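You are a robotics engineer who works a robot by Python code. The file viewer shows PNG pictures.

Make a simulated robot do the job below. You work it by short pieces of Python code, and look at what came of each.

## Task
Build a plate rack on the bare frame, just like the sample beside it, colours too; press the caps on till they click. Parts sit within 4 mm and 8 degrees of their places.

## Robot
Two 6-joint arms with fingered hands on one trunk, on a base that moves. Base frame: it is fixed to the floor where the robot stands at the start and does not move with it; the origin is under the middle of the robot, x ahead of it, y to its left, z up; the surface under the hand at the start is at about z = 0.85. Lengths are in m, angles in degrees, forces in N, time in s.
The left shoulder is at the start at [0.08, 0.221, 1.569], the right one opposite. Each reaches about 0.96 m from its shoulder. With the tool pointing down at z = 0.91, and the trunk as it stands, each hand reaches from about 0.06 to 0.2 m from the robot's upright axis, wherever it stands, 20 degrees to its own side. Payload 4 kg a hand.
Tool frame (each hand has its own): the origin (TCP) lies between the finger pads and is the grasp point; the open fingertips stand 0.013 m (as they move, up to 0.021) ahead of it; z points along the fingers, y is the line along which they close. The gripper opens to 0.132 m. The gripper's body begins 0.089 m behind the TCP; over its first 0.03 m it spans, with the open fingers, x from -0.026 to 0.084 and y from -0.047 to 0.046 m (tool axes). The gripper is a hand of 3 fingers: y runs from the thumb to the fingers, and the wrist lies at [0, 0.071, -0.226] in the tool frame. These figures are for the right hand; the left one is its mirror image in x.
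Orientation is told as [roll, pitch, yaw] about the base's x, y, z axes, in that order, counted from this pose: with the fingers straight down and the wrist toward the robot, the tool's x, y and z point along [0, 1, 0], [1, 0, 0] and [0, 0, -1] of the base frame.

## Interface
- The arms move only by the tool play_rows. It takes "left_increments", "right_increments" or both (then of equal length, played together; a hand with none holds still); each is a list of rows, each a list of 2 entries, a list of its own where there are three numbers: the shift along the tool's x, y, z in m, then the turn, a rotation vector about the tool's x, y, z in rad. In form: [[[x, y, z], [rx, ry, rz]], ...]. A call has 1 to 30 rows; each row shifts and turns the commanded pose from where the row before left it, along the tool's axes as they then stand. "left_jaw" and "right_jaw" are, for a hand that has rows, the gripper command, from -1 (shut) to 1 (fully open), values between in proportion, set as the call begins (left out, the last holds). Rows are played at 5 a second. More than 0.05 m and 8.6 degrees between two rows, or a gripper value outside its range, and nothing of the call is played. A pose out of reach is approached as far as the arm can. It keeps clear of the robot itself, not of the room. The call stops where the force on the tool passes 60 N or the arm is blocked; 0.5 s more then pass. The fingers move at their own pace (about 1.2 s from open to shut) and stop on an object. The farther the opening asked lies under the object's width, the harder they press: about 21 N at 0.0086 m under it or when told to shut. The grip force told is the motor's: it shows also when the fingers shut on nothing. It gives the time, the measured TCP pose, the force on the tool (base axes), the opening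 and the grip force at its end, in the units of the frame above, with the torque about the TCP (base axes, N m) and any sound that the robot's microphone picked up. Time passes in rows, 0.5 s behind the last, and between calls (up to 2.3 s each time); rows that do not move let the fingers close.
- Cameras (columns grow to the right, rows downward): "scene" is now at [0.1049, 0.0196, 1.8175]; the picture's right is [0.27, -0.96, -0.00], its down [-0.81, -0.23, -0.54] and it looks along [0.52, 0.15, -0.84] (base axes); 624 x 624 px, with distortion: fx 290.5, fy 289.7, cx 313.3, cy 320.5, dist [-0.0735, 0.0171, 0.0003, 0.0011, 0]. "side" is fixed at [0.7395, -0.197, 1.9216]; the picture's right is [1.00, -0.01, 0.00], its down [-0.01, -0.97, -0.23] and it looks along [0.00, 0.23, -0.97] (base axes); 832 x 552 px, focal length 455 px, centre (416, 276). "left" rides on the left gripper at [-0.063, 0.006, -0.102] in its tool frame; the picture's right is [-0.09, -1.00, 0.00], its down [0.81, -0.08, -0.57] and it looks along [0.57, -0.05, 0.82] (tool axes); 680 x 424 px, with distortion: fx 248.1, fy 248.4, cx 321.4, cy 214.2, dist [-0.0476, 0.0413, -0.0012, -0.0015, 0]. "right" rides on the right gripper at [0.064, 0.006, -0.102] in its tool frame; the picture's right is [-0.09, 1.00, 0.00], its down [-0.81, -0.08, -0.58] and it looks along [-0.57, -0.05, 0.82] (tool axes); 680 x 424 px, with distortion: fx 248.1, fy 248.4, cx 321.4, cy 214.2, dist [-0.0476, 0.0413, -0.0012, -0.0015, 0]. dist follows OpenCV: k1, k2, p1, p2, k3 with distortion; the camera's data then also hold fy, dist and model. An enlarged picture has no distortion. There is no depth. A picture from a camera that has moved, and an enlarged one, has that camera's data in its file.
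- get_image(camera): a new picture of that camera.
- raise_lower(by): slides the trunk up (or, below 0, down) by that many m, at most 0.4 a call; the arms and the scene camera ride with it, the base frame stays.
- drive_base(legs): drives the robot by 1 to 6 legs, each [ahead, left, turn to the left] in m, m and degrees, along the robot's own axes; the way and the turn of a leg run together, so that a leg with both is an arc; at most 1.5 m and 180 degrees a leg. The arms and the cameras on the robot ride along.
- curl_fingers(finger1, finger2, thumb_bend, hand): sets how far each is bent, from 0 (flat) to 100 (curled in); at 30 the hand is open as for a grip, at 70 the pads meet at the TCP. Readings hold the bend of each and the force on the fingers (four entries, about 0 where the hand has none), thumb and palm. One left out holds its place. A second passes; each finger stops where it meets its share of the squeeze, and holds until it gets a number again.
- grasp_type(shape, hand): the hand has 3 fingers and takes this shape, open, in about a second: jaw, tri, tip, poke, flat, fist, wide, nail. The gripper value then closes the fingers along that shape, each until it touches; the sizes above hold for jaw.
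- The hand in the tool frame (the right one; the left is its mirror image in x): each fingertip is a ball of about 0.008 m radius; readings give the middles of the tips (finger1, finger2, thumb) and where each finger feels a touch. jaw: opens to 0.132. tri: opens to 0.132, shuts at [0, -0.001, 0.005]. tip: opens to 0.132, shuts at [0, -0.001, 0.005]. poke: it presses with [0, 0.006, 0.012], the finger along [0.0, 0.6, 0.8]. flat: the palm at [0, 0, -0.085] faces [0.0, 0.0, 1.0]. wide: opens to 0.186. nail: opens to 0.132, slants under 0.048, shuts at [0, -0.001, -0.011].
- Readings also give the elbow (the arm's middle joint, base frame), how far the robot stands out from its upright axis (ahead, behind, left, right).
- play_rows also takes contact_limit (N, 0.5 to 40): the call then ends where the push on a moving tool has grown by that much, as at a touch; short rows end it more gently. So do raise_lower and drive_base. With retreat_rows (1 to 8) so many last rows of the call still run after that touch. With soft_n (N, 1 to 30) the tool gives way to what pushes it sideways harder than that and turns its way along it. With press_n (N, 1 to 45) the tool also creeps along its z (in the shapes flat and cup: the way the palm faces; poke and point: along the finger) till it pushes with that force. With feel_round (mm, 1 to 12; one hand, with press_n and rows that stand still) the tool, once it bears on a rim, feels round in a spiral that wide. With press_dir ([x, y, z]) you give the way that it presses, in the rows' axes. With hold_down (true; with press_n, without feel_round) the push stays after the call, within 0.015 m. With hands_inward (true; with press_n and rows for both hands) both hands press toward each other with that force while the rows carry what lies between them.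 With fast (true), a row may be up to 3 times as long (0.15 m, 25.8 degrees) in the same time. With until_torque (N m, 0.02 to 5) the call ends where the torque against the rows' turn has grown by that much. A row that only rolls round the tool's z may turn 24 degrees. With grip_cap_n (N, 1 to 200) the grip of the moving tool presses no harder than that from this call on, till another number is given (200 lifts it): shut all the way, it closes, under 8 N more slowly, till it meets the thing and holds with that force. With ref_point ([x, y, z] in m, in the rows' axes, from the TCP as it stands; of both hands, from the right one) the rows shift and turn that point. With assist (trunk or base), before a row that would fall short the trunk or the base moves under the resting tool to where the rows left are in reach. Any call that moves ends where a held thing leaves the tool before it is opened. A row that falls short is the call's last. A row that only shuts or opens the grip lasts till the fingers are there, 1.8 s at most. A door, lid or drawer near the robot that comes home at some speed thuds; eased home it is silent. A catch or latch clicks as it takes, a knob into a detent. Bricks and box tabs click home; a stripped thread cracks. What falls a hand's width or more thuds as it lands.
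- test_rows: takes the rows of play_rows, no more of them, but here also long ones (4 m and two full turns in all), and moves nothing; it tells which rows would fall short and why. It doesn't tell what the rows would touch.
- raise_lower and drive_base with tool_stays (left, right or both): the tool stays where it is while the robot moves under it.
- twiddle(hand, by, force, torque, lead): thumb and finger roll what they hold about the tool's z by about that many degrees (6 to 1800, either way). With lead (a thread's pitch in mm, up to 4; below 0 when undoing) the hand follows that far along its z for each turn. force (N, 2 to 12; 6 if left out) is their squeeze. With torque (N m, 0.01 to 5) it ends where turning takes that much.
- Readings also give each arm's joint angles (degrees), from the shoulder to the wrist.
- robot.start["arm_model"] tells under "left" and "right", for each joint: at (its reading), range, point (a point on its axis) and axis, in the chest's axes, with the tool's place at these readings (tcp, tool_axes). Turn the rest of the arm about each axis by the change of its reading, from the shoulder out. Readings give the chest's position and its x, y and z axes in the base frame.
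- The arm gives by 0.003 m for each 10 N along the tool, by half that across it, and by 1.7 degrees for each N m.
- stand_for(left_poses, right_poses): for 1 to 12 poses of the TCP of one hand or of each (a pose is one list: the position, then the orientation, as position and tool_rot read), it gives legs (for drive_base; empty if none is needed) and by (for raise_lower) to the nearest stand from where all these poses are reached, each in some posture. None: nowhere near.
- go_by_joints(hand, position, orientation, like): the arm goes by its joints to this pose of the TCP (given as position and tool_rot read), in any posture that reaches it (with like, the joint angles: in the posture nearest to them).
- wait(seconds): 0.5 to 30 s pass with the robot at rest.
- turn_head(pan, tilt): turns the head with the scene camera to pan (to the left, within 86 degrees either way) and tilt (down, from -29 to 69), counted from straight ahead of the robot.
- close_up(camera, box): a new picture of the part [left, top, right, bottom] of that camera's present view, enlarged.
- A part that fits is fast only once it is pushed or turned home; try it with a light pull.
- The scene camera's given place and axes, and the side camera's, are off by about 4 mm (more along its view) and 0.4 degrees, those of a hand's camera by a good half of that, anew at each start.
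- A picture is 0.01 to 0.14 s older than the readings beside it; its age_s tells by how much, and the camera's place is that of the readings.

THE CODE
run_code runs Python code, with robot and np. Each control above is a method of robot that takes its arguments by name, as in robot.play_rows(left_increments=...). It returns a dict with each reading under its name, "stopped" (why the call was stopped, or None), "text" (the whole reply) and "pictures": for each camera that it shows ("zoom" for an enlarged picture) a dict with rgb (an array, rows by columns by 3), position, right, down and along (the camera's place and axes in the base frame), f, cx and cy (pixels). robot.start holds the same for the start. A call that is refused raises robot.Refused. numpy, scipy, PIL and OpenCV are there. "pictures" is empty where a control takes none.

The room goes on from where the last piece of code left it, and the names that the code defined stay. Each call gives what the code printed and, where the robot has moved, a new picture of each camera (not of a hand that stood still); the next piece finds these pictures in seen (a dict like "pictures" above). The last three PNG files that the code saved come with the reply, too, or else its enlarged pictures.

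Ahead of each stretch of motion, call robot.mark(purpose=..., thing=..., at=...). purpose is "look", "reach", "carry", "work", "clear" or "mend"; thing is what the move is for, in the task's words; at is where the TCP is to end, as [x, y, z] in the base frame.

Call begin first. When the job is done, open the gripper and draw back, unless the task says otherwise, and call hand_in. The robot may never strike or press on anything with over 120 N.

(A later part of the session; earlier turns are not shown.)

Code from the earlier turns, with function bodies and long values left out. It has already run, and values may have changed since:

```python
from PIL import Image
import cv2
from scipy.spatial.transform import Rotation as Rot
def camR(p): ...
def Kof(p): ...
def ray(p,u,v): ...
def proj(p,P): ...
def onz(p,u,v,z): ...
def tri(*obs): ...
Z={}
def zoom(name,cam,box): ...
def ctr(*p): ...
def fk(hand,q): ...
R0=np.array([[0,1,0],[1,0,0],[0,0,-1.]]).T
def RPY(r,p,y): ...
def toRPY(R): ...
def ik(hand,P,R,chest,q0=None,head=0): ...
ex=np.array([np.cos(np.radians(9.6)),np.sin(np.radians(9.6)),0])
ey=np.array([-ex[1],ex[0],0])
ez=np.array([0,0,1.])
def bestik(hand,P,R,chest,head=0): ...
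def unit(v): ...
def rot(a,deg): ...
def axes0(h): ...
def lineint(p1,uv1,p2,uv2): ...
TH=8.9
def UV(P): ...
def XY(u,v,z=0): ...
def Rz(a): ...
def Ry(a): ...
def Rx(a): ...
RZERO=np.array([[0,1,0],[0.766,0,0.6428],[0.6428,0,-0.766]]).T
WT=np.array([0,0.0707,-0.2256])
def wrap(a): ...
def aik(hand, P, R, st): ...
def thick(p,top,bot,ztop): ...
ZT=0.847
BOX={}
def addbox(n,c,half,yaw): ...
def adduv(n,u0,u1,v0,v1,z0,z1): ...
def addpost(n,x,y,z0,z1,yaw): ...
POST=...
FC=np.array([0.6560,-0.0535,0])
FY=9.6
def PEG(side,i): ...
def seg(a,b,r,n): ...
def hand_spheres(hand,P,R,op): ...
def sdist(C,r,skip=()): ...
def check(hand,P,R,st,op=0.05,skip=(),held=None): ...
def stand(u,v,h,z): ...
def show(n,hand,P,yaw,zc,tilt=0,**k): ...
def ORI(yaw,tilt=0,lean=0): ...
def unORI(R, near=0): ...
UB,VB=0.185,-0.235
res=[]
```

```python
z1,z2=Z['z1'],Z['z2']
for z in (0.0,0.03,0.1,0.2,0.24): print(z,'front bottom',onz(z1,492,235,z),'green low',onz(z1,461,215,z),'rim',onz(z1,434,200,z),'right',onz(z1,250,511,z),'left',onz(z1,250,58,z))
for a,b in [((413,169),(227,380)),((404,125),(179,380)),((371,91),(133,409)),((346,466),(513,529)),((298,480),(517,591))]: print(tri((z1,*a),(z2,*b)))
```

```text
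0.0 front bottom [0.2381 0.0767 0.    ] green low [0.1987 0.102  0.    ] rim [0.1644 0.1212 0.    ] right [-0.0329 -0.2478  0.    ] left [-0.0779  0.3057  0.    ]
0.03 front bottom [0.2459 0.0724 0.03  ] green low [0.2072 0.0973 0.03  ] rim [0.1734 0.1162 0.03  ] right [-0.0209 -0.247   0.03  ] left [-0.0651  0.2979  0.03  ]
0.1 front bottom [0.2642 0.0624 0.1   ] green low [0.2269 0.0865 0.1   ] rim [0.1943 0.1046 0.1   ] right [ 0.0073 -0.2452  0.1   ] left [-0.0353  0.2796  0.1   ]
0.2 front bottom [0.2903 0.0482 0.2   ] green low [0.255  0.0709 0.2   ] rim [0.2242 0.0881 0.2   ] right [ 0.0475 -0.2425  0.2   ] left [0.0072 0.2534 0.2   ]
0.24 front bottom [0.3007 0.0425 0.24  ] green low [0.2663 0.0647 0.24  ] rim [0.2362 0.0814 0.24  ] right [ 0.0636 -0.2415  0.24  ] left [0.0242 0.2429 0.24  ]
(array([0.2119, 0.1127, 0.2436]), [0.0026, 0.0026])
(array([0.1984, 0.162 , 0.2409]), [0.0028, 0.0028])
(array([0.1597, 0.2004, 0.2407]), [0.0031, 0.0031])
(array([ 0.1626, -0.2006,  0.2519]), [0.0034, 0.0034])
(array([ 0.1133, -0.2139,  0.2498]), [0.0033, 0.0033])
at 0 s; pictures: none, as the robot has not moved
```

```python
from scipy.spatial.transform import Slerp
def afk(hand,q,st):
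    sg=1 if hand=='left' else -1
    S=np.array([st[0],st[1],st[3]])+Rz(st[2])@np.array([0.08,sg*0.221,0])
    A=Rz(st[2]+sg*q[0]); a,b=0.3769,0.3441; oa,ob=5.79,-6.34
    d=lambda t:np.array([np.sin(np.radians(t)),0,-np.cos(np.radians(t))])
    W=S+A@(a*d(q[1]+oa)+b*d(q[1]+q[2]+ob))
    R=A@Ry(-(q[1]+q[2]))@Rz(sg*q[3])@Ry(-q[4])@Rz(sg*q[5])@RZERO
    return W-R@WT,R
LAST=dict(robot.start)
def pose(hand): return np.array(LAST[hand+'_position'],float),RPY(*LAST[hand+'_tool_rot'])
def curst(): x,y,h=LAST['robot x, y, heading']; return (x,y,h,LAST['chest position'][2])
def rep(r,hands=('left','right')):
    global LAST
    LAST=r
    print('t',r['time_s'],'stopped:',r['stopped'],'| base',r['robot x, y, heading'],'chest z',r['chest position'][2])
    for h in hands:
        P,R=pose(h); print(' ',h,P,'ori',np.round(unORI(R,130),2),'F',r[h+'_ft_force'],'M',r[h+'_moment'],'w',r[h+'_grip_width'],'g',r[h+'_finger_force'],'q',r[h+'_joint angles'])
    known=set(robot.start.keys())
    ext={k:v for k,v in r.items() if k not in known}
    if ext: print('  extra',ext)
    tl=[l for l in r['text'].split('\n') if l.split(':')[0] not in r and l.strip()]
    if tl: print('  text',tl)
    return r
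def rows_of(P0,R0_,poses):
    rows=[];P,R=P0,R0_
    for Q,S in poses:
        rows.append([(R.T@(Q-P)).tolist(),Rot.from_matrix(R.T@S).as_rotvec().tolist()]); P,R=Q,S
    return rows
def resample(dense,vmax=0.04,wmax=7.5,n=None,ease=2.0):
    # dense: list of (P,R) incl. start; even pace with easing at both ends
    Ps=np.array([p for p,r in dense]); Rs=Rot.from_matrix(np.array([r for p,r in dense]))
    ds=np.maximum(np.linalg.norm(np.diff(Ps,axis=0),axis=1)/vmax,np.degrees((Rs[:-1].inv()*Rs[1:]).magnitude())/wmax)+1e-9
    s=np.r_[0,np.cumsum(ds)]; L=s[-1]
    def prof(n):
        k=np.arange(n)+0.5; return np.minimum(1,np.minimum(k,n-k)/ease) if ease>0 else np.ones(n)
    if n is None:
        n=1
        while prof(n).sum()<L: n+=1
    w=prof(n); t=np.minimum(np.cumsum(w)/w.sum()*L,L)
    sl=Slerp(s,Rs)
    return [(np.array([np.interp(x,s,Ps[:,i]) for i in range(3)]),sl(x).as_matrix()) for x in t]
def dense_path(way,rad=0.05):
    # way: list of (P,(yaw,tilt,lean)); corners are rounded
    X=[np.r_[np.array(p,float),np.array(o,float)] for p,o in way]
    ln=lambda a,b:max(np.linalg.norm(a[:3]-b[:3]),np.linalg.norm(a[3:]-b[3:])*0.004,1e-6)
    rads=rad if hasattr(rad,'__len__') else [rad]*len(X)
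    pts=[X[0]]
    def line(a,b):
        for t in np.linspace(0,1,20)[1:]: pts.append(a+(b-a)*t)
    for i in range(1,len(X)-1):
        r_=rads[i-1]
        a=X[i]+(X[i-1]-X[i])*min(0.5 if i>1 else 0.9,r_/ln(X[i],X[i-1])); b=X[i]+(X[i+1]-X[i])*min(0.5 if i<len(X)-2 else 0.9,r_/ln(X[i],X[i+1]))
        line(pts[-1],a)
        for t in np.linspace(0,1,12)[1:]: pts.append((1-t)**2*a+2*t*(1-t)*X[i]+t*t*b)
    line(pts[-1],X[-1])
    return [(x[:3],ORI(*x[3:])) for x in pts]
def here(hand,near=130): P,R=pose(hand); return (P,unORI(R,near))
def audit(hand,poses,st=None,op=0.05,skip=(),held=None,verbose=False):
    st=st or curst(); cs=[check(hand,P,R,st,op,skip,held) for P,R in poses]
    bad=[i for i,c in enumerate(cs) if not c['ok']]; g=[(i,c) for i,c in enumerate(cs) if 'q' in c]
    o=dict(n=len(poses),bad=bad,spare=min(c['spare'] for c in cs))
    if g:
        o['m']=min((c['m'],i,c['q']) for i,c in g)
        for k in ('arm','hand','held'):
            if k in g[0][1]: o[k]=min((*c[k],i) for i,c in g)
    print(hand,o)
    if verbose:
        for (P,R),c in zip(poses,cs): print(P,np.round(unORI(R,130)),c)
def jpath(hand,P1,R1,st,bump=0.0):
    P0,R0_=pose(hand); qa=np.array(LAST[hand+'_joint angles'])[[0,1,3,4,5,6]]; qb=aik(hand,P1,R1,st)[0][0][0]
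    Pa,Ra=afk(hand,qa,st); dR=Rot.from_matrix(R0_@Ra.T).as_rotvec(); out=[]
    for t in np.linspace(0,1,60):
        P,R=afk(hand,qa+(qb-qa)*t,st); out.append((P+(P0-Pa)*(1-t)+ez*bump*np.sin(np.pi*t),Rot.from_rotvec(dR*(1-t)).as_matrix()@R))
    return out
UB,VB=0.185,-0.24
st1=stand(UB,VB,0,1.57)
def before(P,R): return Rz(-TH)@(P-np.array([st1[0],st1[1],0])),Rz(-TH)@R
PR,RR=before(XY(0.91,-0.71,1.25),ORI(120))
PL,RL=before(XY(0.88,-0.03,1.13),ORI(160))
print(PL,PR)
dl=jpath('left',PL,RL,curst()); dr=jpath('right',PR,RR,curst())
pl=resample(dl); pr=resample(dr); n=max(len(pl),len(pr)); pl=resample(dl,n=n); pr=resample(dr,n=n)
audit('left',pl,op=0.13,verbose=True); audit('right',pr,op=0.13,verbose=True)
for zc in (1.57,1.4,1.26): print(check('right',XY(0.91,-0.71,1.25),ORI(120),stand(UB,VB,0,zc)),check('left',XY(0.88,-0.03,1.13),ORI(160),stand(UB,VB,0,zc)),check('left',np.array([0.9958,0.2418,0.861]),ORI(188.9),stand(UB,VB,0,zc),skip=('table',)))
```

```text
] [ 29.  -2. -36.] {'ok': True, 'spare': np.float64(0.073), 'm': 12, 'q': [0, 36, 64, 4, -103, 29], 'arm': (0.035, 'handle'), 'hand': (0.038, 'big')}
[0.7449 0.262  1.0941] [ 36.  -4. -37.] {'ok': True, 'spare': np.float64(0.076), 'm': 14, 'q': [0, 36, 65, 5, -101, 36], 'arm': (0.034, 'handle'), 'hand': (0.035, 'big')}
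[0.7441 0.2684 1.0979] [ 43.  -6. -37.] {'ok': True, 'spare': np.float64(0.079), 'm': 15, 'q': [0, 36, 66, 6, -100, 44], 'arm': (0.033, 'handle'), 'hand': (0.033, 'big')}
[0.7421 0.2737 1.1013] [ 50.  -7. -38.] {'ok': True, 'spare': np.float64(0.082), 'm': 17, 'q': [0, 35, 67, 7, -98, 51], 'arm': (0.032, 'handle'), 'hand': (0.033, 'big')}
[0.7392 0.278  1.1042] [ 58.  -9. -37.] {'ok': True, 'spare': np.float64(0.085), 'm': 18, 'q': [1, 35, 68, 8, -97, 58], 'arm': (0.031, 'handle'), 'hand': (0.034, 'big')}
[0.7355 0.2809 1.1066] [ 65. -11. -36.] {'ok': True, 'spare': np.float64(0.088), 'm': 20, 'q': [1, 34, 69, 9, -95, 65], 'arm': (0.03, 'handle'), 'hand': (0.035, 'big')}
[0.7312 0.2826 1.1085] [ 73. -13. -34.] {'ok': True, 'spare': np.float64(0.091), 'm': 21, 'q': [1, 34, 70, 10, -94, 72], 'arm': (0.029, 'handle'), 'hand': (0.038, 'big')}
[0.7265 0.2828 1.11  ] [ 80. -15. -32.] {'ok': True, 'spare': np.float64(0.094), 'm': 23, 'q': [1, 34, 71, 11, -92, 80], 'arm': (0.028, 'handle'), 'hand': (0.041, 'big')}
[0.7216 0.2816 1.1113] [ 88. -16. -29.] {'ok': True, 'spare': np.float64(0.097), 'm': 24, 'q': [1, 33, 72, 12, -91, 87], 'arm': (0.027, 'handle'), 'hand': (0.045, 'big')}
[0.7168 0.2788 1.1122] [ 95. -17. -26.] {'ok': True, 'spare': np.float64(0.1), 'm': 26, 'q': [1, 33, 73, 12, -89, 94], 'arm': (0.026, 'handle'), 'hand': (0.049, 'big')}
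[0.7121 0.2746 1.1131] [103. -17. -23.] {'ok': True, 'spare': np.float64(0.103), 'm': 28, 'q': [1, 33, 74, 13, -87, 101], 'arm': (0.025, 'handle'), 'hand': (0.054, 'big')}
[0.7077 0.2689 1.1141] [111. -16. -19.] {'ok': True, 'spare': np.float64(0.107), 'm': 29, 'q': [1, 32, 75, 14, -86, 108], 'arm': (0.025, 'handle'), 'hand': (0.059, 'big')}
[0.7038 0.2619 1.1152] [118. -15. -16.] {'ok': True, 'spare': np.float64(0.11), 'm': 31, 'q': [1, 32, 76, 15, -84, 115], 'arm': (0.024, 'handle'), 'hand': (0.066, 'big')}
[0.7005 0.2535 1.1167] [126. -13. -12.] {'ok': True, 'spare': np.float64(0.113), 'm': 32, 'q': [2, 32, 77, 16, -83, 122], 'arm': (0.023, 'handle'), 'hand': (0.073, 'big')}
[0.6979 0.244  1.1188] [132. -11.  -9.] {'ok': True, 'spare': np.float64(0.116), 'm': 34, 'q': [2, 31, 78, 17, -81, 129], 'arm': (0.023, 'handle'), 'hand': (0.08, 'big')}
[0.6961 0.2335 1.1216] [139.  -8.  -5.] {'ok': True, 'spare': np.float64(0.12), 'm': 35, 'q': [2, 31, 79, 18, -80, 136], 'arm': (0.022, 'handle'), 'hand': (0.089, 'big')}
[0.6951 0.2221 1.1253] [145.  -4.  -3.] {'ok': True, 'spare': np.float64(0.123), 'm': 29, 'q': [2, 31, 80, 19, -78, 143], 'arm': (0.021, 'handle'), 'hand': (0.098, 'big')}
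[0.695  0.2131 1.1287] [150.  -1.  -1.] {'ok': True, 'spare': np.float64(0.126), 'm': 23, 'q': [2, 30, 81, 20, -77, 149], 'arm': (0.021, 'handle'), 'hand': (0.106, 'big')}
[0.695 0.21  1.13 ] [151.  -0.  -0.] {'ok': True, 'spare': np.float64(0.127), 'm': 22, 'q': [2, 30, 81, 20, -77, 150], 'arm': (0.021, 'handle'), 'hand': (0.109, 'big')}
right {'n': 23, 'bad': [0, 1, 2, 3, 4], 'spare': np.float64(-0.005), 'm': (10, 5, [-3, 62, 19, -2, -105, -23]), 'arm': (0.258, 'winframe', 5), 'hand': (0.073, 's6', 11)}
[ 0.6779 -0.1186  1.0703] [ 1.  1. -1.] {'ok': False, 'spare': np.float64(-0.005)}
[ 0.6903 -0.1235  1.0736] [ 4.  3. -3.] {'ok': False, 'spare': np.float64(-0.004)}
[ 0.7059 -0.1307  1.0791] [ 9.  5. -7.] {'ok': False, 'spare': np.float64(-0.003)}
[ 0.7203 -0.1387  1.0855] [ 14.   6. -10.] {'ok': False, 'spare': np.float64(-0.002)}
[ 0.7332 -0.1477  1.0928] [ 19.   7. -13.] {'ok': False, 'spare': np.float64(-0.001)}
[ 0.7447 -0.1577  1.1008] [ 25.   7. -17.] {'ok': True, 'spare': np.float64(0.001), 'm': 10, 'q': [-3, 62, 19, -2, -105, -23], 'arm': (0.258, 'winframe'), 'hand': (0.092, 'splate1')}
[ 0.7547 -0.1687  1.1092] [ 30.   7. -20.] {'ok': True, 'spare': np.float64(0.003), 'm': 10, 'q': [-2, 61, 23, -4, -105, -30], 'arm': (0.259, 'winframe'), 'hand': (0.092, 's5')}
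[ 0.763  -0.1808  1.118 ] [ 36.   6. -22.] {'ok': True, 'spare': np.float64(0.006), 'm': 11, 'q': [0, 60, 26, -6, -104, -37], 'arm': (0.261, 'winframe'), 'hand': (0.082, 's5')}
[ 0.7697 -0.194   1.1271] [ 42.   5. -24.] {'ok': True, 'spare': np.float64(0.008), 'm': 12, 'q': [1, 59, 30, -7, -103, -44], 'arm': (0.263, 'winframe'), 'hand': (0.078, 's5')}
[ 0.7747 -0.2084  1.1361] [ 47.   3. -26.] {'ok': True, 'spare': np.float64(0.011), 'm': 13, 'q': [2, 58, 32, -9, -102, -51], 'arm': (0.266, 'winframe'), 'hand': (0.081, 's5')}
[ 0.7781 -0.224   1.1452] [ 53.   1. -26.] {'ok': True, 'spare': np.float64(0.014), 'm': 14, 'q': [3, 58, 35, -11, -101, -57], 'arm': (0.27, 'winframe'), 'hand': (0.078, 's6')}
[ 0.78   -0.2409  1.1542] [ 59.  -1. -26.] {'ok': True, 'spare': np.float64(0.018), 'm': 15, 'q': [4, 57, 38, -13, -100, -64], 'arm': (0.274, 'winframe'), 'hand': (0.073, 's6')}
[ 0.7803 -0.2589  1.163 ] [ 64.  -3. -26.] {'ok': True, 'spare': np.float64(0.022), 'm': 16, 'q': [6, 56, 40, -15, -99, -71], 'arm': (0.279, 'winframe'), 'hand': (0.075, 's6')}
[ 0.7792 -0.2782  1.1718] [ 70.  -5. -24.] {'ok': True, 'spare': np.float64(0.026), 'm': 17, 'q': [7, 56, 43, -16, -98, -78], 'arm': (0.285, 'winframe'), 'hand': (0.084, 's6')}
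[ 0.7767 -0.2988  1.1805] [ 76.  -6. -23.] {'ok': True, 'spare': np.float64(0.03), 'm': 19, 'q': [8, 55, 45, -18, -96, -85], 'arm': (0.291, 'winframe'), 'hand': (0.078, 's7')}
[ 0.7729 -0.3205  1.1892] [ 81.  -7. -20.] {'ok': True, 'spare': np.float64(0.035), 'm': 20, 'q': [9, 55, 48, -20, -95, -92], 'arm': (0.298, 'winframe'), 'hand': (0.08, 's7')}
[ 0.7678 -0.3434  1.1981] [ 87.  -8. -17.] {'ok': True, 'spare': np.float64(0.04), 'm': 21, 'q': [11, 54, 50, -22, -94, -99], 'arm': (0.306, 'winframe'), 'hand': (0.091, 's7')}
[ 0.7615 -0.3673  1.2073] [ 92.  -7. -14.] {'ok': True, 'spare': np.float64(0.045), 'm': 22, 'q': [12, 54, 53, -24, -93, -106], 'arm': (0.313, 's3'), 'hand': (0.104, 's7')}
[ 0.754  -0.3921  1.217 ] [ 97.  -7. -10.] {'ok': True, 'spare': np.float64(0.051), 'm': 24, 'q': [13, 53, 55, -25, -91, -113], 'arm': (0.314, 's3'), 'hand': (0.12, 's7')}
[ 0.7454 -0.4176  1.2272] [102.  -5.  -7.] {'ok': True, 'spare': np.float64(0.056), 'm': 25, 'q': [14, 53, 58, -27, -90, -120], 'arm': (0.316, 's3'), 'hand': (0.141, 's7')}
[ 0.7358 -0.4436  1.2381] [107.  -3.  -3.] {'ok': True, 'spare': np.float64(0.062), 'm': 26, 'q': [16, 52, 60, -29, -89, -127], 'arm': (0.318, 's3'), 'hand': (0.162, 's3')}
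[ 0.7278 -0.4634  1.247 ] [110.  -1.  -1.] {'ok': True, 'spare': np.float64(0.067), 'm': 27, 'q': [16, 52, 62, -30, -88, -132], 'arm': (0.32, 's3'), 'hand': (0.162, 's3')}
[ 0.725 -0.47   1.25 ] [111.  -0.  -0.] {'ok': True, 'spare': np.float64(0.068), 'm': 27, 'q': [17, 52, 62, -31, -88, -134], 'arm': (0.32, 's3'), 'hand': (0.162, 's3')}
{'ok': True, 'spare': np.float64(0.068), 'm': 27, 'q': [16, 52, 62, -31, -88, -134], 'arm': (0.096, 'winframe'), 'hand': (0.087, 'sign')} {'ok': True, 'spare': np.float64(0.127), 'm': 22, 'q': [2, 30, 81, 20, -77, 150], 'arm': (0.163, 'winframe'), 'hand': (0.077, 'sill')} {'ok': False, 'spare': np.float64(-0.124)}
{'ok': True, 'spare': np.float64(0.071), 'm': 14, 'q': [16, 67, 63, -31, -101, -142], 'arm': (0.096, 'winframe'), 'hand': (0.087, 'sign')} {'ok': True, 'spare': np.float64(0.166), 'm': 14, 'q': [2, 42, 91, 20, -97, 158], 'arm': (0.117, 'A'), 'hand': (0.077, 'sill')} {'ok': False, 'spare': np.float64(-0.04)}
{'ok': True, 'spare': np.float64(0.04), 'm': 10, 'q': [16, 84, 50, -32, -105, -144], 'arm': (0.096, 'winframe'), 'hand': (0.087, 'sign')} {'ok': True, 'spare': np.float64(0.159), 'm': 5, 'q': [2, 57, 90, 21, -110, 163], 'arm': (0.066, 'A'), 'hand': (0.077, 'sill')} {'ok': True, 'spare': np.float64(0.006), 'm': 3, 'q': [9, 63, 27, 7, -51, 169], 'arm': (0.001, 'sill'), 'hand': (-0.002, 'wall')}
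at 0 s; pictures: none, as the robot has not moved
```

```python
def jaw(w): return float(np.clip(2*w/0.132-1,-1,1))
def play(left=None,right=None,lj=None,rj=None,show=True,**kw):
    a=dict(kw)
    if left is not None:
        a['left_increments']=rows_of(*pose('left'),left)
        if lj is not None: a['left_jaw']=lj
    if right is not None:
        a['right_increments']=rows_of(*pose('right'),right)
        if rj is not None: a['right_jaw']=rj
    r=getattr(robot,'play_rows')(**a)
    return rep(r,[h for h,x in (('left',left),('right',right)) if x is not None])
PL,RL=before(XY(0.88,-0.06,1.13),ORI(160))
dl=jpath('left',PL,RL,curst(),bump=0.015); dr=jpath('right',PR,RR,curst())
n=max(len(resample(dl)),len(resample(dr))); pl=resample(dl,n=n); pr=resample(dr,n=n)
audit('left',pl,op=0.13)
t=robot.test_rows(left_increments=rows_of(*pose('left'),pl),right_increments=rows_of(*pose('right'),pr)); print(t['text'])
```

```text
left {'n': 24, 'bad': [], 'spare': np.float64(0.062), 'm': (6, 0, [0, 38, 60, 0, -109, 2]), 'arm': (0.033, 'handle', 18), 'hand': (0.042, 'big', 5)}
every row is in reach
left fingertips at the last pose, as now bent (base frame): [[0.635, 0.226, 1.126], [0.623, 0.205, 1.126], [0.759, 0.143, 1.127]]
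right fingertips at the last pose, as now bent (base frame): [[0.682, -0.405, 1.248], [0.704, -0.396, 1.248], [0.747, -0.54, 1.249]]
at 0 s; pictures: scene, side
```

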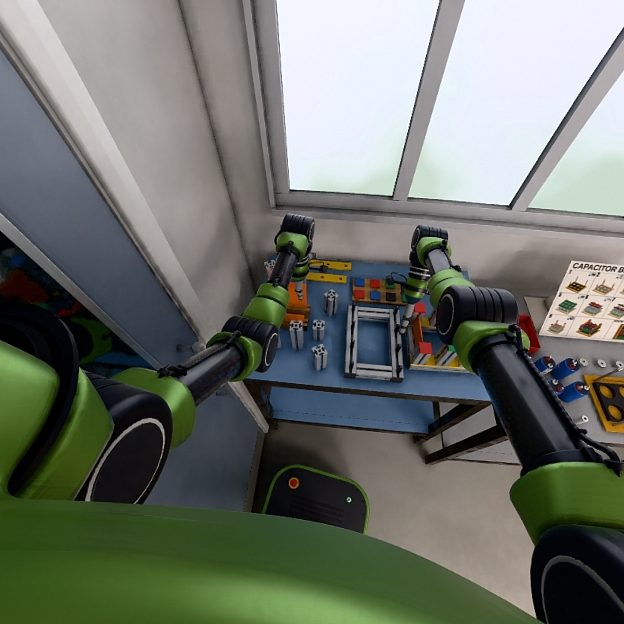

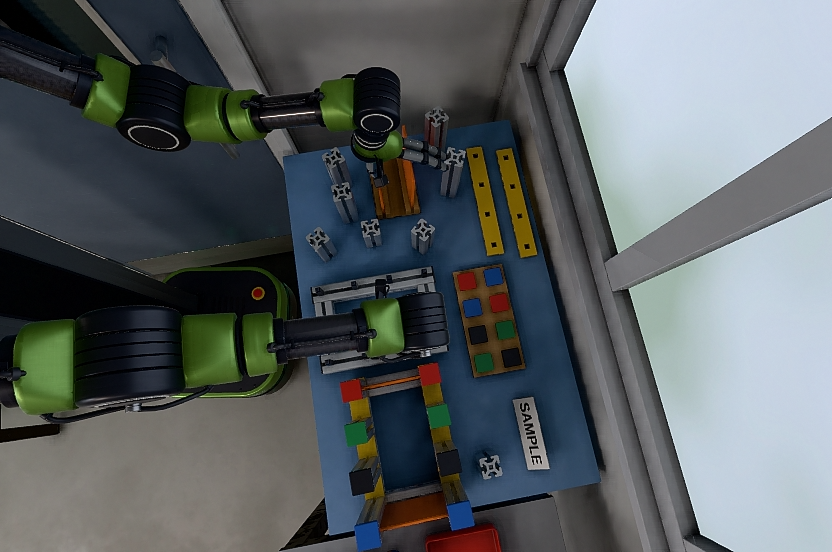

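```python
VIEWS=[]
def snap(cam,tag):
    p=robot.get_image(camera=cam)['pictures'][cam]; p=dict(p); p['cam']=cam; p['tag']=tag
    if cam in ('left','right'): p['tool']=pose(cam)
    p['st']=curst(); VIEWS.append(p); return p
def zm(cam,box,tag):
    p=dict(robot.close_up(camera=cam,box=[int(round(b)) for b in box])['pictures']['zoom']); p['cam']=cam; p['tag']=tag; p['st']=curst()
    if cam in ('left','right'): p['tool']=pose(cam)
    Z[tag]=p; return p
zm('left',[180,0,420,150],'L0a'); zm('left',[180,150,420,320],'L0b'); zm('left',[440,0,680,150],'L0c'); zm('left',[480,230,680,400],'L0d')
zm('right',[180,60,460,230],'R0a'); zm('right',[440,0,660,160],'R0b')
robot.mark(purpose='reach',thing='far yellow strip',at=[0.996,0.25,0.861])
r=play(left=pl,right=pr,lj=jaw(0.054),rj=jaw(0.062))
print(r['left_fingertips'],r['left_bend'],r['left_elbow'],r['stands out'])
```

```text
t 6.2 stopped: None | base [-0.0003, 0.001, 0.2] chest z 1.5694
  left [0.6938 0.1803 1.1312] ori [151.   -0.3   0. ] F [0.5, 0.1, 0.1] M [-0.01, 0.01, -0.02] w 0.0529 g 0.2 q [-0.8, 29.3, 0.0, 83.5, 18.1, -76.7, 153.1]
  right [ 0.7216 -0.4703  1.2541] ori [110.9  -0.3   0.1] F [0.5, -0.4, -0.3] M [0.0, -0.05, 0.01] w 0.0612 g 0.1 q [16.7, 50.7, 0.0, 66.2, -30.5, -89.4, -134.7]
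  extra {"left joints allow a turn about the tool's z of": [80.0, -10.0], "right joints allow a turn about the tool's z of": [60.0, -40.0]}
[[-0.0119, 0.0348, 0.0057], [0.0114, 0.034, 0.0059], [0.0, -0.0356, 0.0034]] [54.0, 54.0, 54.0] [0.2961, 0.2187, 1.2613] [0.766, 0.29, 0.293, 0.543]
at 6 s; pictures: scene, right, left, side, 038_zoom.png, 039_zoom.png, 040_zoom.png
```

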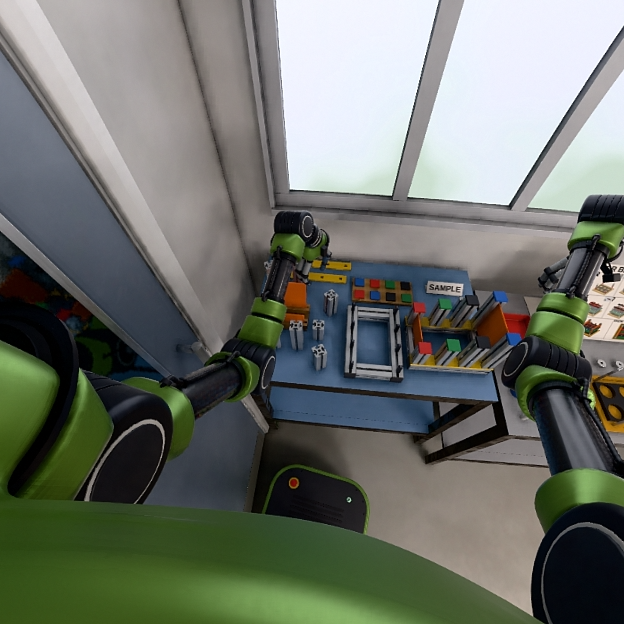

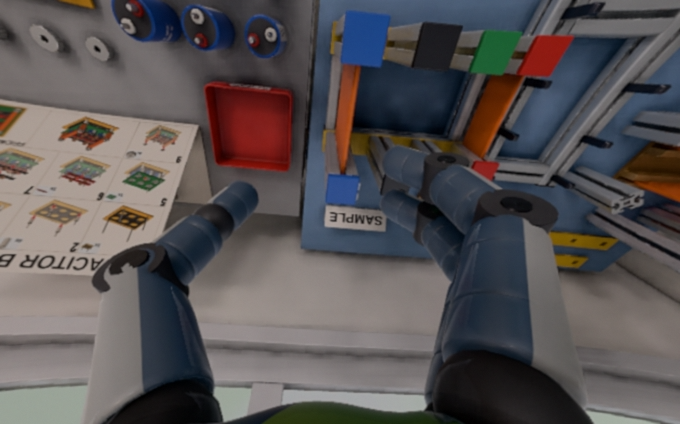

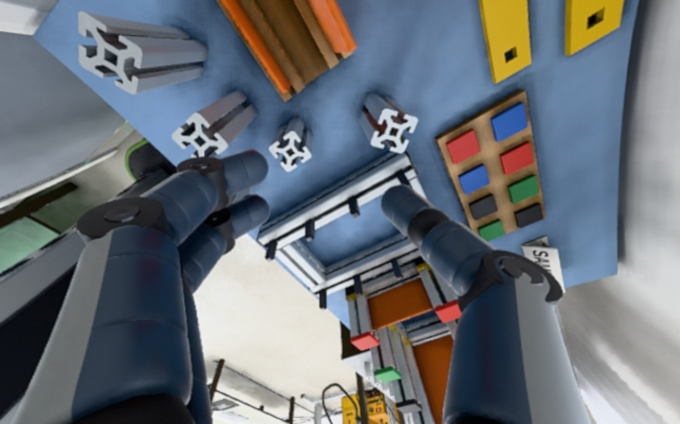

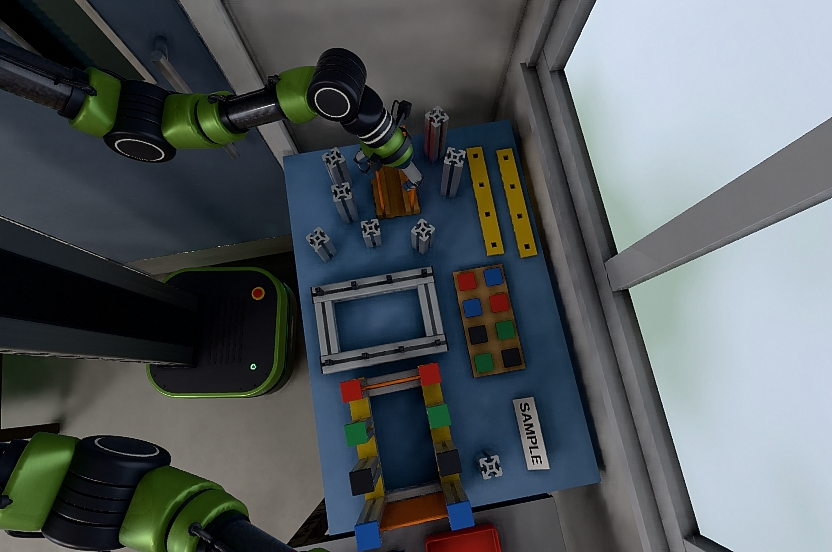

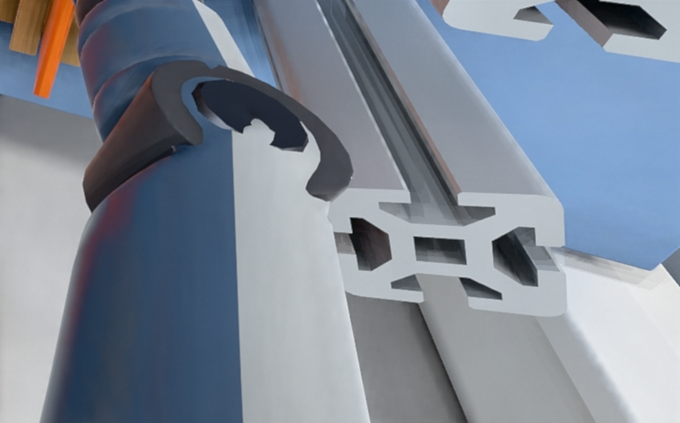

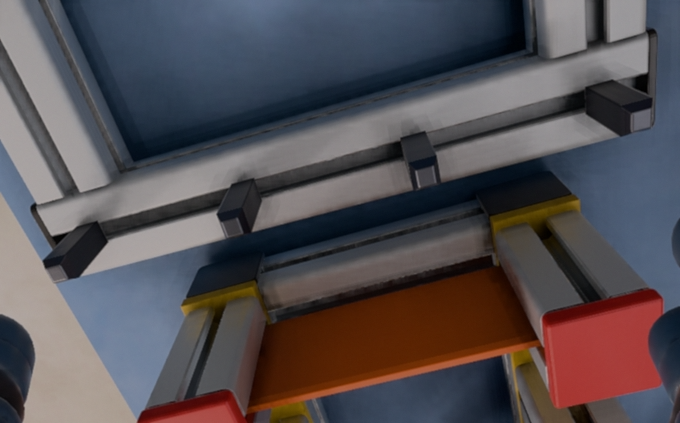

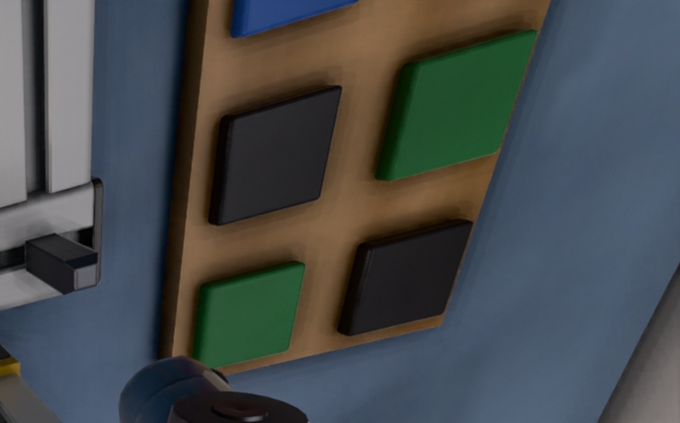

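```python
def zat(cam,P,half,tag,base=None):
    # enlarged picture round a base-frame point, half = half width in m
    p=base or seen[cam]; uv=proj(p,P)[0]; d=np.linalg.norm(np.array(P)-p['position']); H,W=p['rgb'].shape[:2]
    hh=max(half/d*p['f'],H/12); hw=hh*W/H
    x0=np.clip(uv[0]-hw,0,W-2*hw) if 2*hw<W else 0; y0=np.clip(uv[1]-hh,0,H-2*hh) if 2*hh<H else 0
    return zm(cam,[x0,y0,min(W,x0+2*hw),min(H,y0+2*hh)],tag)
def rectify(p,C,yaw,half,res=0.0002,half2=None,Rp=None):
    half2=half2 or half; nx=int(round(half/res)); ny=int(round(half2/res))
    a=np.arange(-nx,nx+1)*res; b=np.arange(ny,-ny-1,-1)*res; A,B=np.meshgrid(a,b); R=Rz(yaw) if Rp is None else Rp
    P=np.array(C,float)+A.reshape(-1,1)*R[:,0]+B.reshape(-1,1)*R[:,1]
    if p.get('dist') is None:
        c=(P-p['position'])@camR(p); uv=np.c_[c[:,0]/c[:,2]*p['f']+p['cx'],c[:,1]/c[:,2]*p.get('fy',p['f'])+p['cy']]
    else: uv=proj(p,P)
    uv=uv.astype(np.float32)-np.float32(PIXOFF)
    return cv2.remap(np.ascontiguousarray(p['rgb']),uv[:,0].reshape(A.shape),uv[:,1].reshape(A.shape),cv2.INTER_CUBIC)
PIXOFF=0.5
def save(name,ims,cols=None):
    if not isinstance(ims,list): ims=[ims]
    cols=cols or len(ims); h=max(i.shape[0] for i in ims); w=max(i.shape[1] for i in ims); rows=(len(ims)+cols-1)//cols
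    M=np.zeros((rows*(h+4),cols*(w+4),3),np.uint8)
    for k,i in enumerate(ims): M[(k//cols)*(h+4):(k//cols)*(h+4)+i.shape[0],(k%cols)*(w+4):(k%cols)*(w+4)+i.shape[1]]=i
    Image.fromarray(M).save(name)
ims=[]
for n,(x,y,h,w) in POST.items():
    p=zat('side',[x,y,ZT+h],0.04,'S_'+n); ims.append(rectify(p,[x,y,ZT+h],w,0.03))
for n in 'BCDE':
    x,y,h,w=POST[n]; p=zat('left',[x,y,ZT+h],0.04,'L1_'+n); ims.append(rectify(p,[x,y,ZT+h],w,0.03))
save('a.png',ims,4)
p=zm('scene',[400,275,530,385],'C1_samp'); save('b.png',p['rgb'])
p=zm('right',[300,0,600,210],'R1_samp'); save('c.png',p['rgb'])
```

```text
at 6 s; pictures: a.png, b.png, c.png
```

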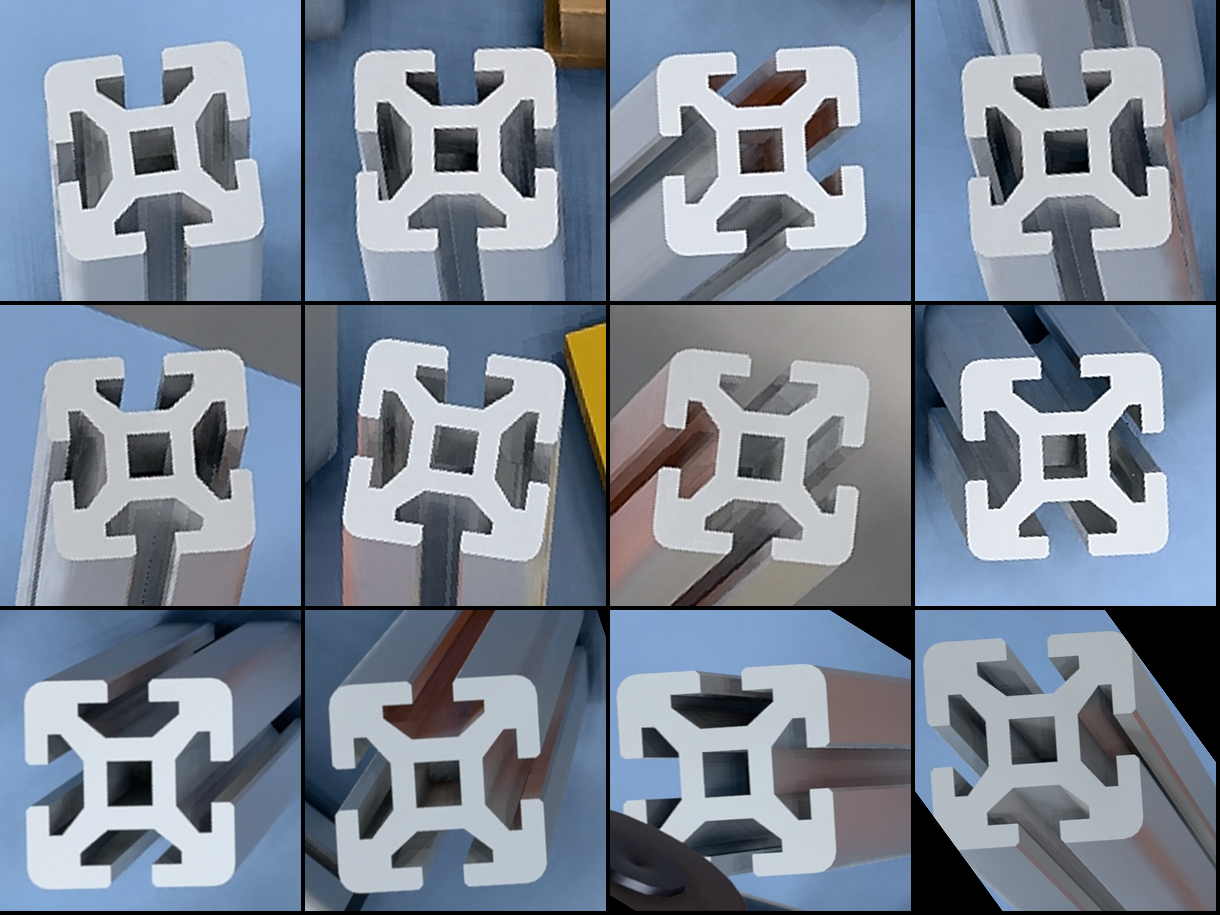

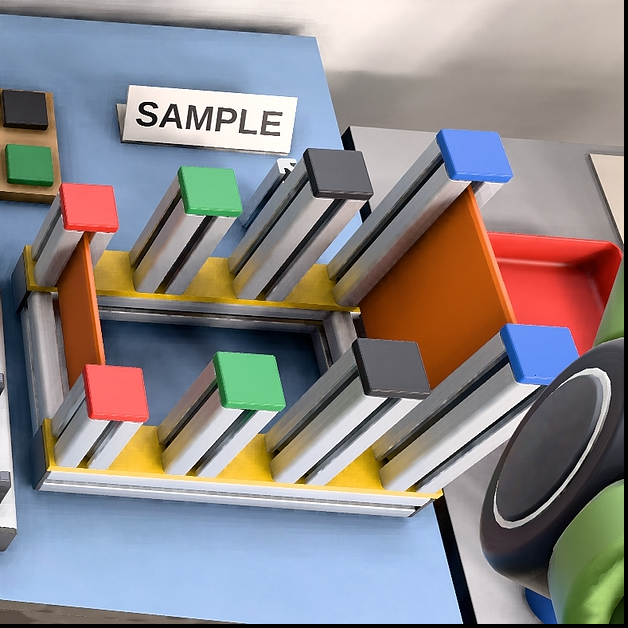

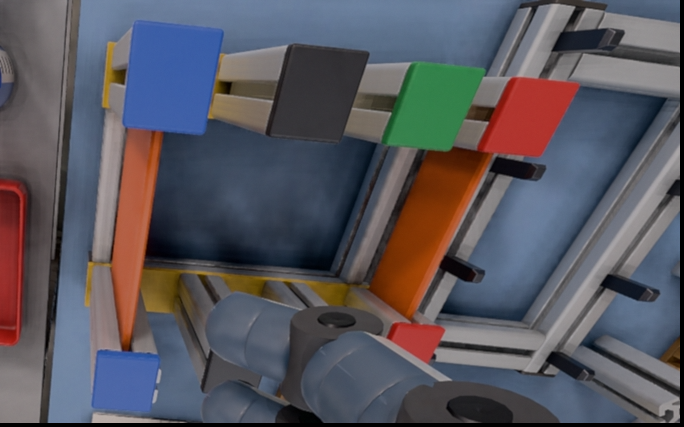

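```python
from scipy.ndimage import gaussian_filter, map_coordinates
from scipy.optimize import minimize
def mk(segs,step=0.0008,sym=True):
    P=[];N=[]
    for a,b in segs:
        a=np.array(a)*1e-3;b=np.array(b)*1e-3;L=np.linalg.norm(b-a);n=max(2,int(L/step));t=(np.arange(n)+.5)/n
        d=(b-a)/L; P+=list(a+np.outer(t,b-a)); N+=[[d[1],-d[0]]]*n
    P=np.array(P);N=np.array(N)
    if sym:
        Rs=[Rz(k*90)[:2,:2] for k in range(4)]; P=np.vstack([P@r.T for r in Rs]); N=np.vstack([N@r.T for r in Rs])
    return P,N
M_POST=mk([((20,4.6),(20,16)),((20,-16),(20,-4.6)),((19.5,4.1),(16,4.1)),((16,-4.1),(19.5,-4.1)),((15.6,4.6),(15.6,9.5)),((15.6,-9.5),(15.6,-4.6)),((13.3,9.6),(8.4,4.7)),((8.4,-4.7),(13.3,-9.6)),((8,3.7),(8,-3.7)),((4.3,3.8),(4.3,-3.8))])
M_HOLE=mk([((6.5,5.7),(6.5,-5.7))],0.0005); M_PEG=mk([((3.4,3),(3.4,-3))],0.0003); M_CAP=mk([((19.5,-17),(19.5,17))])
def fitplane(p,C,yaw,M,srch=0.008,dyaw=8,scale=True,sig=1.5,res=0.0002,clip=None,draw=True):
    P,N=M; ext=np.abs(P).max(0); h1,h2=ext*1.15+srch+0.003
    im=rectify(p,C,yaw,h1,res,h2); g=gaussian_filter(im.astype(np.float32),(sig,sig,0)); gy,gx=np.gradient(g,axis=(0,1)); gy=-gy
    cy,cx=(im.shape[0]-1)/2,(im.shape[1]-1)/2
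    valid=cv2.erode((im.sum(2)>0).astype(np.uint8),np.ones((9,9),np.uint8)); mag=np.sqrt((gx**2+gy**2).sum(2))+1e-6
    k=np.argmax(gx**2+gy**2,2)[...,None]; ux=np.take_along_axis(gx,k,2)[...,0]; uy=np.take_along_axis(gy,k,2)[...,0]; nn=np.hypot(ux,uy)+1e-6
    w=np.sqrt(mag)*valid; c2=(ux**2-uy**2)/nn**2*w; s2=2*ux*uy/nn**2*w
    def pts(x):
        r=Rz(x[2])[:2,:2]; Q=P@r.T*x[3]/res+np.array(x[:2])*1e-3/res; n=N@r.T
        return cx+Q[:,0],cy-Q[:,1],n
    best=(-1e9,)
    for th in np.arange(-dyaw,dyaw+.1,1.5 if dyaw>2 else 0.5):
      for sc_ in ((0.98,1.0,1.02,1.04) if scale else (1,)):
        u,v,n=pts([0,0,th,sc_]); m=int(srch/res); ui=np.round(u).astype(int); vi=np.round(v).astype(int)
        T1=np.zeros(w.shape,np.float32);T2=T1.copy(); np.add.at(T1,(vi,ui),n[:,0]**2-n[:,1]**2); np.add.at(T2,(vi,ui),2*n[:,0]*n[:,1])
        S=cv2.matchTemplate(c2.astype(np.float32),T1[m:-m,m:-m],cv2.TM_CCORR)+cv2.matchTemplate(s2.astype(np.float32),T2[m:-m,m:-m],cv2.TM_CCORR)
        j,i=np.unravel_index(np.argmax(S),S.shape)
        if S[j,i]>best[0]: best=(S[j,i],(i-m)*res*1e3,-(j-m)*res*1e3,th,sc_)
    def f(x):
        u,v,n=pts([x[0],x[1],x[2] if dyaw>0 else 0,1+x[3]/30 if scale else 1])
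        return -np.mean(map_coordinates(c2,[v,u],order=1)*(n[:,0]**2-n[:,1]**2)+map_coordinates(s2,[v,u],order=1)*2*n[:,0]*n[:,1])
    x0=np.array([best[1],best[2],best[3],(best[4]-1)*30]); o=minimize(f,x0,method='Nelder-Mead',options=dict(initial_simplex=np.vstack([x0,x0+0.3*np.eye(4)]),xatol=0.005,fatol=1e-4))
    x=[o.x[0],o.x[1],o.x[2] if dyaw>0 else 0,1+o.x[3]/30 if scale else 1]
    X=np.array(C,float)+Rz(yaw)@np.array([x[0],x[1],0])*1e-3
    u,v,n=pts(x); im=im.copy(); ok=(u>0)&(v>0)&(u<im.shape[1]-1)&(v<im.shape[0]-1); im[np.round(v[ok]).astype(int),np.round(u[ok]).astype(int)]=(255,0,255)
    return dict(X=X,yaw=yaw+x[2],s=x[3],score=-o.fun,im=im)
OBS=[]
def observe(p,name,C,yaw,M,keep=True,**k):
    f=fitplane(p,C,yaw,M,**k); raw=p.get('raw',p)
    d=camR(p).T@(f['X']-p['position']); f.update(name=name,cam=p['cam'],xy=d[:2]/d[2],pos=np.array(raw['position']),R=camR(raw),view=(p['cam'],tuple(np.round(raw['position'],4))))
    if keep: OBS.append(f)
    print(name,p['cam'],f['X'],'yaw %.2f s %.3f sc %.2f'%(f['yaw'],f['s'],f['score']))
    return f
ims=[]
for n,(x,y,h,w) in POST.items(): ims.append(observe(Z['S_'+n],n,[x,y,ZT+h],w,M_POST)['im'])
for n in 'BCDE':
    x,y,h,w=POST[n]; ims.append(observe(Z['L1_'+n],n,[x,y,ZT+h+0.004],w,M_POST)['im'])
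Z['sc_posts']['cam']='scene'
for n in 'ABCD':
    x,y,h,w=POST[n]; ims.append(observe(Z['sc_posts'],n,[x,y,ZT+h],w,M_POST)['im'])
for n,t in (('F','L0b'),('G','L0b'),('B','L0c'),('E','L0d'),('C','L0a')):
    x,y,h,w=POST[n]; ims.append(observe(Z[t],n,[x,y,ZT+h+0.004],w,M_POST,dyaw=10)['im'])
save('a.png',[cv2.resize(i,(230,230),interpolation=cv2.INTER_AREA) for i in ims],6)
```

```text
A side [0.5252 0.1182 0.957 ] yaw 40.36 s 1.004 sc 5.38
B side [0.6395 0.1507 0.927 ] yaw 9.92 s 1.005 sc 5.84
C side [0.7599 0.1347 0.957 ] yaw 51.25 s 1.005 sc 6.18
D side [0.5806 0.2145 0.987 ] yaw 11.51 s 1.004 sc 5.31
E side [0.5607 0.2971 0.987 ] yaw 33.80 s 1.005 sc 4.93
F side [0.8306 0.2796 1.017 ] yaw -16.42 s 1.006 sc 6.26
G side [0.7938 0.3788 1.017 ] yaw 35.97 s 1.005 sc 5.36
H side [ 0.8904 -0.3673  0.927 ] yaw 11.55 s 1.006 sc 6.40
B left [0.6371 0.1466 0.931 ] yaw 10.11 s 1.028 sc 6.21
C left [0.7602 0.1304 0.961 ] yaw 51.39 s 1.029 sc 5.97
D left [0.5763 0.2117 0.991 ] yaw 11.52 s 1.033 sc 4.89
E left [0.5559 0.2963 0.991 ] yaw 33.90 s 1.030 sc 4.60
A scene [0.5238 0.1165 0.957 ] yaw 40.71 s 1.012 sc 5.32
B scene [0.6381 0.1496 0.927 ] yaw 10.23 s 1.015 sc 5.39
C scene [0.7595 0.1343 0.957 ] yaw 51.67 s 1.013 sc 5.66
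D scene [0.5789 0.2135 0.987 ] yaw 11.71 s 1.020 sc 5.37
F left [0.8279 0.2772 1.021 ] yaw -16.17 s 1.037 sc 4.19
G left [0.7896 0.3793 1.021 ] yaw 36.31 s 1.039 sc 3.16
B left [0.6324 0.1441 0.931 ] yaw 10.27 s 1.022 sc 5.67
E left [0.5539 0.2958 0.991 ] yaw 34.32 s 1.027 sc 1.31
C left [0.755  0.1286 0.961 ] yaw 51.54 s 1.009 sc 2.32
at 6 s; pictures: a.png
```

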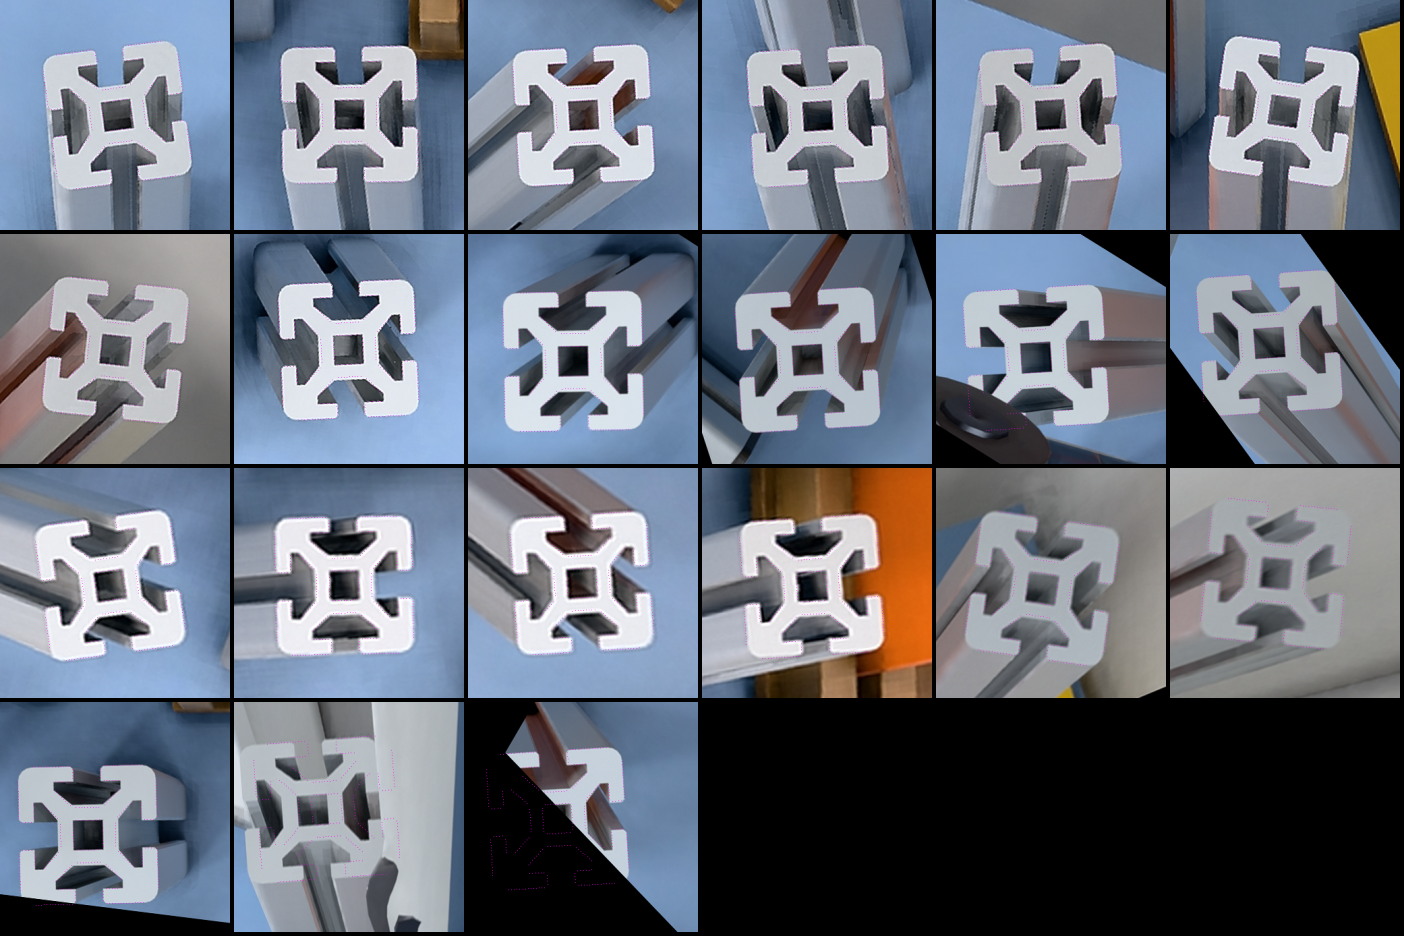

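```python
OBS.pop()  # the cut-off C
HOLE={}
for k,pts_ in ((1,[(0.9,0.3675),(0.911,0.2875),(0.9231,0.2084),(0.9347,0.1292)]),(2,[(0.9778,0.3611),(0.9891,0.2813),(1.0024,0.2023),(1.015,0.1232)])):
    for i,q in enumerate(pts_): HOLE['h%d%d'%(k,i+1)]=np.array([*q,0.855])
ims=[]
for n,P in HOLE.items():
    p=zat('side',P,0.03,'S_'+n); ims.append(observe(p,n,P,8.7,M_HOLE,srch=0.004,dyaw=0,scale=False)['im'])
for s_ in 'LR':
    for i in range(1,5):
        P=PEG(s_,i)+ez*0.934; p=zat('side',P,0.03,'S_%s%d'%(s_,i)); ims.append(observe(p,'%s%d'%(s_,i),P,9.6,M_PEG,srch=0.002,dyaw=0,scale=False)['im'])
for s_ in 'LR':
    for i in range(1,5):
        P=PEG(s_,i)+ez*0.934; p=zat('scene',P,0.03,'C1_%s%d'%(s_,i)); ims.append(observe(p,'%s%d'%(s_,i),P,9.6,M_PEG,srch=0.0024,dyaw=0,scale=False)['im'])
for n in ('h13','h14','h23','h24'):
    P=HOLE[n]; p=zat('scene',P,0.03,'C1_'+n); ims.append(observe(p,n,P,8.7,M_HOLE,srch=0.004,dyaw=0,scale=False)['im'])
for n in ('h14','h24'):
    P=HOLE[n]+[-0.005,-0.004,0.008]; p=zat('left',P,0.03,'L1_'+n); ims.append(observe(p,n,P,8.7,M_HOLE,srch=0.006,dyaw=0,scale=False)['im'])
for n in ('h12','h13','h22','h23'):
    P=HOLE[n]+[-0.005,-0.004,0.008]; ims.append(observe(Z['L0a'],n,P,8.7,M_HOLE,srch=0.006,dyaw=0,scale=False)['im'])
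for i in range(1,5):
    P=PEG('R',i)+ez*0.941+[-0.004,-0.004,0]; ims.append(observe(Z['R0a'],'R%d'%i,P,9.6,M_PEG,srch=0.005,dyaw=0,scale=False)['im'])
save('a.png',[cv2.resize(i,(160,160),interpolation=cv2.INTER_AREA) for i in ims],8)
```

```text
h11 side [0.9001 0.3674 0.855 ] yaw 8.70 s 1.000 sc 6.28
h12 side [0.9116 0.2879 0.855 ] yaw 8.70 s 1.000 sc 6.83
h13 side [0.9234 0.2085 0.855 ] yaw 8.70 s 1.000 sc 6.78
h14 side [0.935  0.1291 0.855 ] yaw 8.70 s 1.000 sc 7.21
h21 side [0.9775 0.361  0.855 ] yaw 8.70 s 1.000 sc 5.03
h22 side [0.9901 0.2818 0.855 ] yaw 8.70 s 1.000 sc 5.87
h23 side [1.0027 0.2024 0.855 ] yaw 8.70 s 1.000 sc 5.86
h24 side [1.0153 0.1231 0.855 ] yaw 8.70 s 1.000 sc 5.11
L1 side [0.524  0.0072 0.934 ] yaw 9.60 s 1.000 sc 3.96
L2 side [0.6035 0.0196 0.934 ] yaw 9.60 s 1.000 sc 3.95
L3 side [0.6824 0.0327 0.934 ] yaw 9.60 s 1.000 sc 4.18
L4 side [0.7617 0.0461 0.934 ] yaw 9.60 s 1.000 sc 4.61
R1 side [ 0.5508 -0.152   0.934 ] yaw 9.60 s 1.000 sc 4.48
R2 side [ 0.6298 -0.1387  0.934 ] yaw 9.60 s 1.000 sc 4.51
R3 side [ 0.7087 -0.1255  0.934 ] yaw 9.60 s 1.000 sc 4.98
R4 side [ 0.7881 -0.1123  0.934 ] yaw 9.60 s 1.000 sc 5.33
L1 scene [0.5239 0.0042 0.934 ] yaw 9.60 s 1.000 sc 4.21
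L2 scene [0.6032 0.0177 0.934 ] yaw 9.60 s 1.000 sc 4.76
L3 scene [0.6832 0.0318 0.934 ] yaw 9.60 s 1.000 sc 4.50
L4 scene [0.7628 0.0455 0.934 ] yaw 9.60 s 1.000 sc 4.63
R1 scene [ 0.5515 -0.155   0.934 ] yaw 9.60 s 1.000 sc 4.63
R2 scene [ 0.6311 -0.1413  0.934 ] yaw 9.60 s 1.000 sc 4.81
R3 scene [ 0.7107 -0.1274  0.934 ] yaw 9.60 s 1.000 sc 4.76
R4 scene [ 0.7899 -0.1136  0.934 ] yaw 9.60 s 1.000 sc 4.30
h13 scene [0.922  0.2094 0.855 ] yaw 8.70 s 1.000 sc 5.84
h14 scene [0.9344 0.1295 0.855 ] yaw 8.70 s 1.000 sc 5.87
h23 scene [1.0017 0.2038 0.855 ] yaw 8.70 s 1.000 sc 3.90
h24 scene [1.0149 0.1245 0.855 ] yaw 8.70 s 1.000 sc 5.84
h14 left [0.9348 0.1269 0.863 ] yaw 8.70 s 1.000 sc 6.46
h24 left [1.0154 0.1213 0.863 ] yaw 8.70 s 1.000 sc 6.28
h12 left [0.9042 0.2827 0.863 ] yaw 8.70 s 1.000 sc 4.82
h13 left [0.9162 0.2036 0.863 ] yaw 8.70 s 1.000 sc 5.36
h22 left [0.9828 0.2772 0.863 ] yaw 8.70 s 1.000 sc 4.79
h23 left [0.9957 0.1981 0.863 ] yaw 8.70 s 1.000 sc 5.19
R1 right [ 0.5501 -0.1567  0.941 ] yaw 9.60 s 1.000 sc 1.58
R2 right [ 0.6266 -0.1362  0.941 ] yaw 9.60 s 1.000 sc 3.56
R3 right [ 0.7039 -0.1231  0.941 ] yaw 9.60 s 1.000 sc 3.80
R4 right [ 0.7792 -0.1177  0.941 ] yaw 9.60 s 1.000 sc 1.13
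at 6 s; pictures: a.png
```

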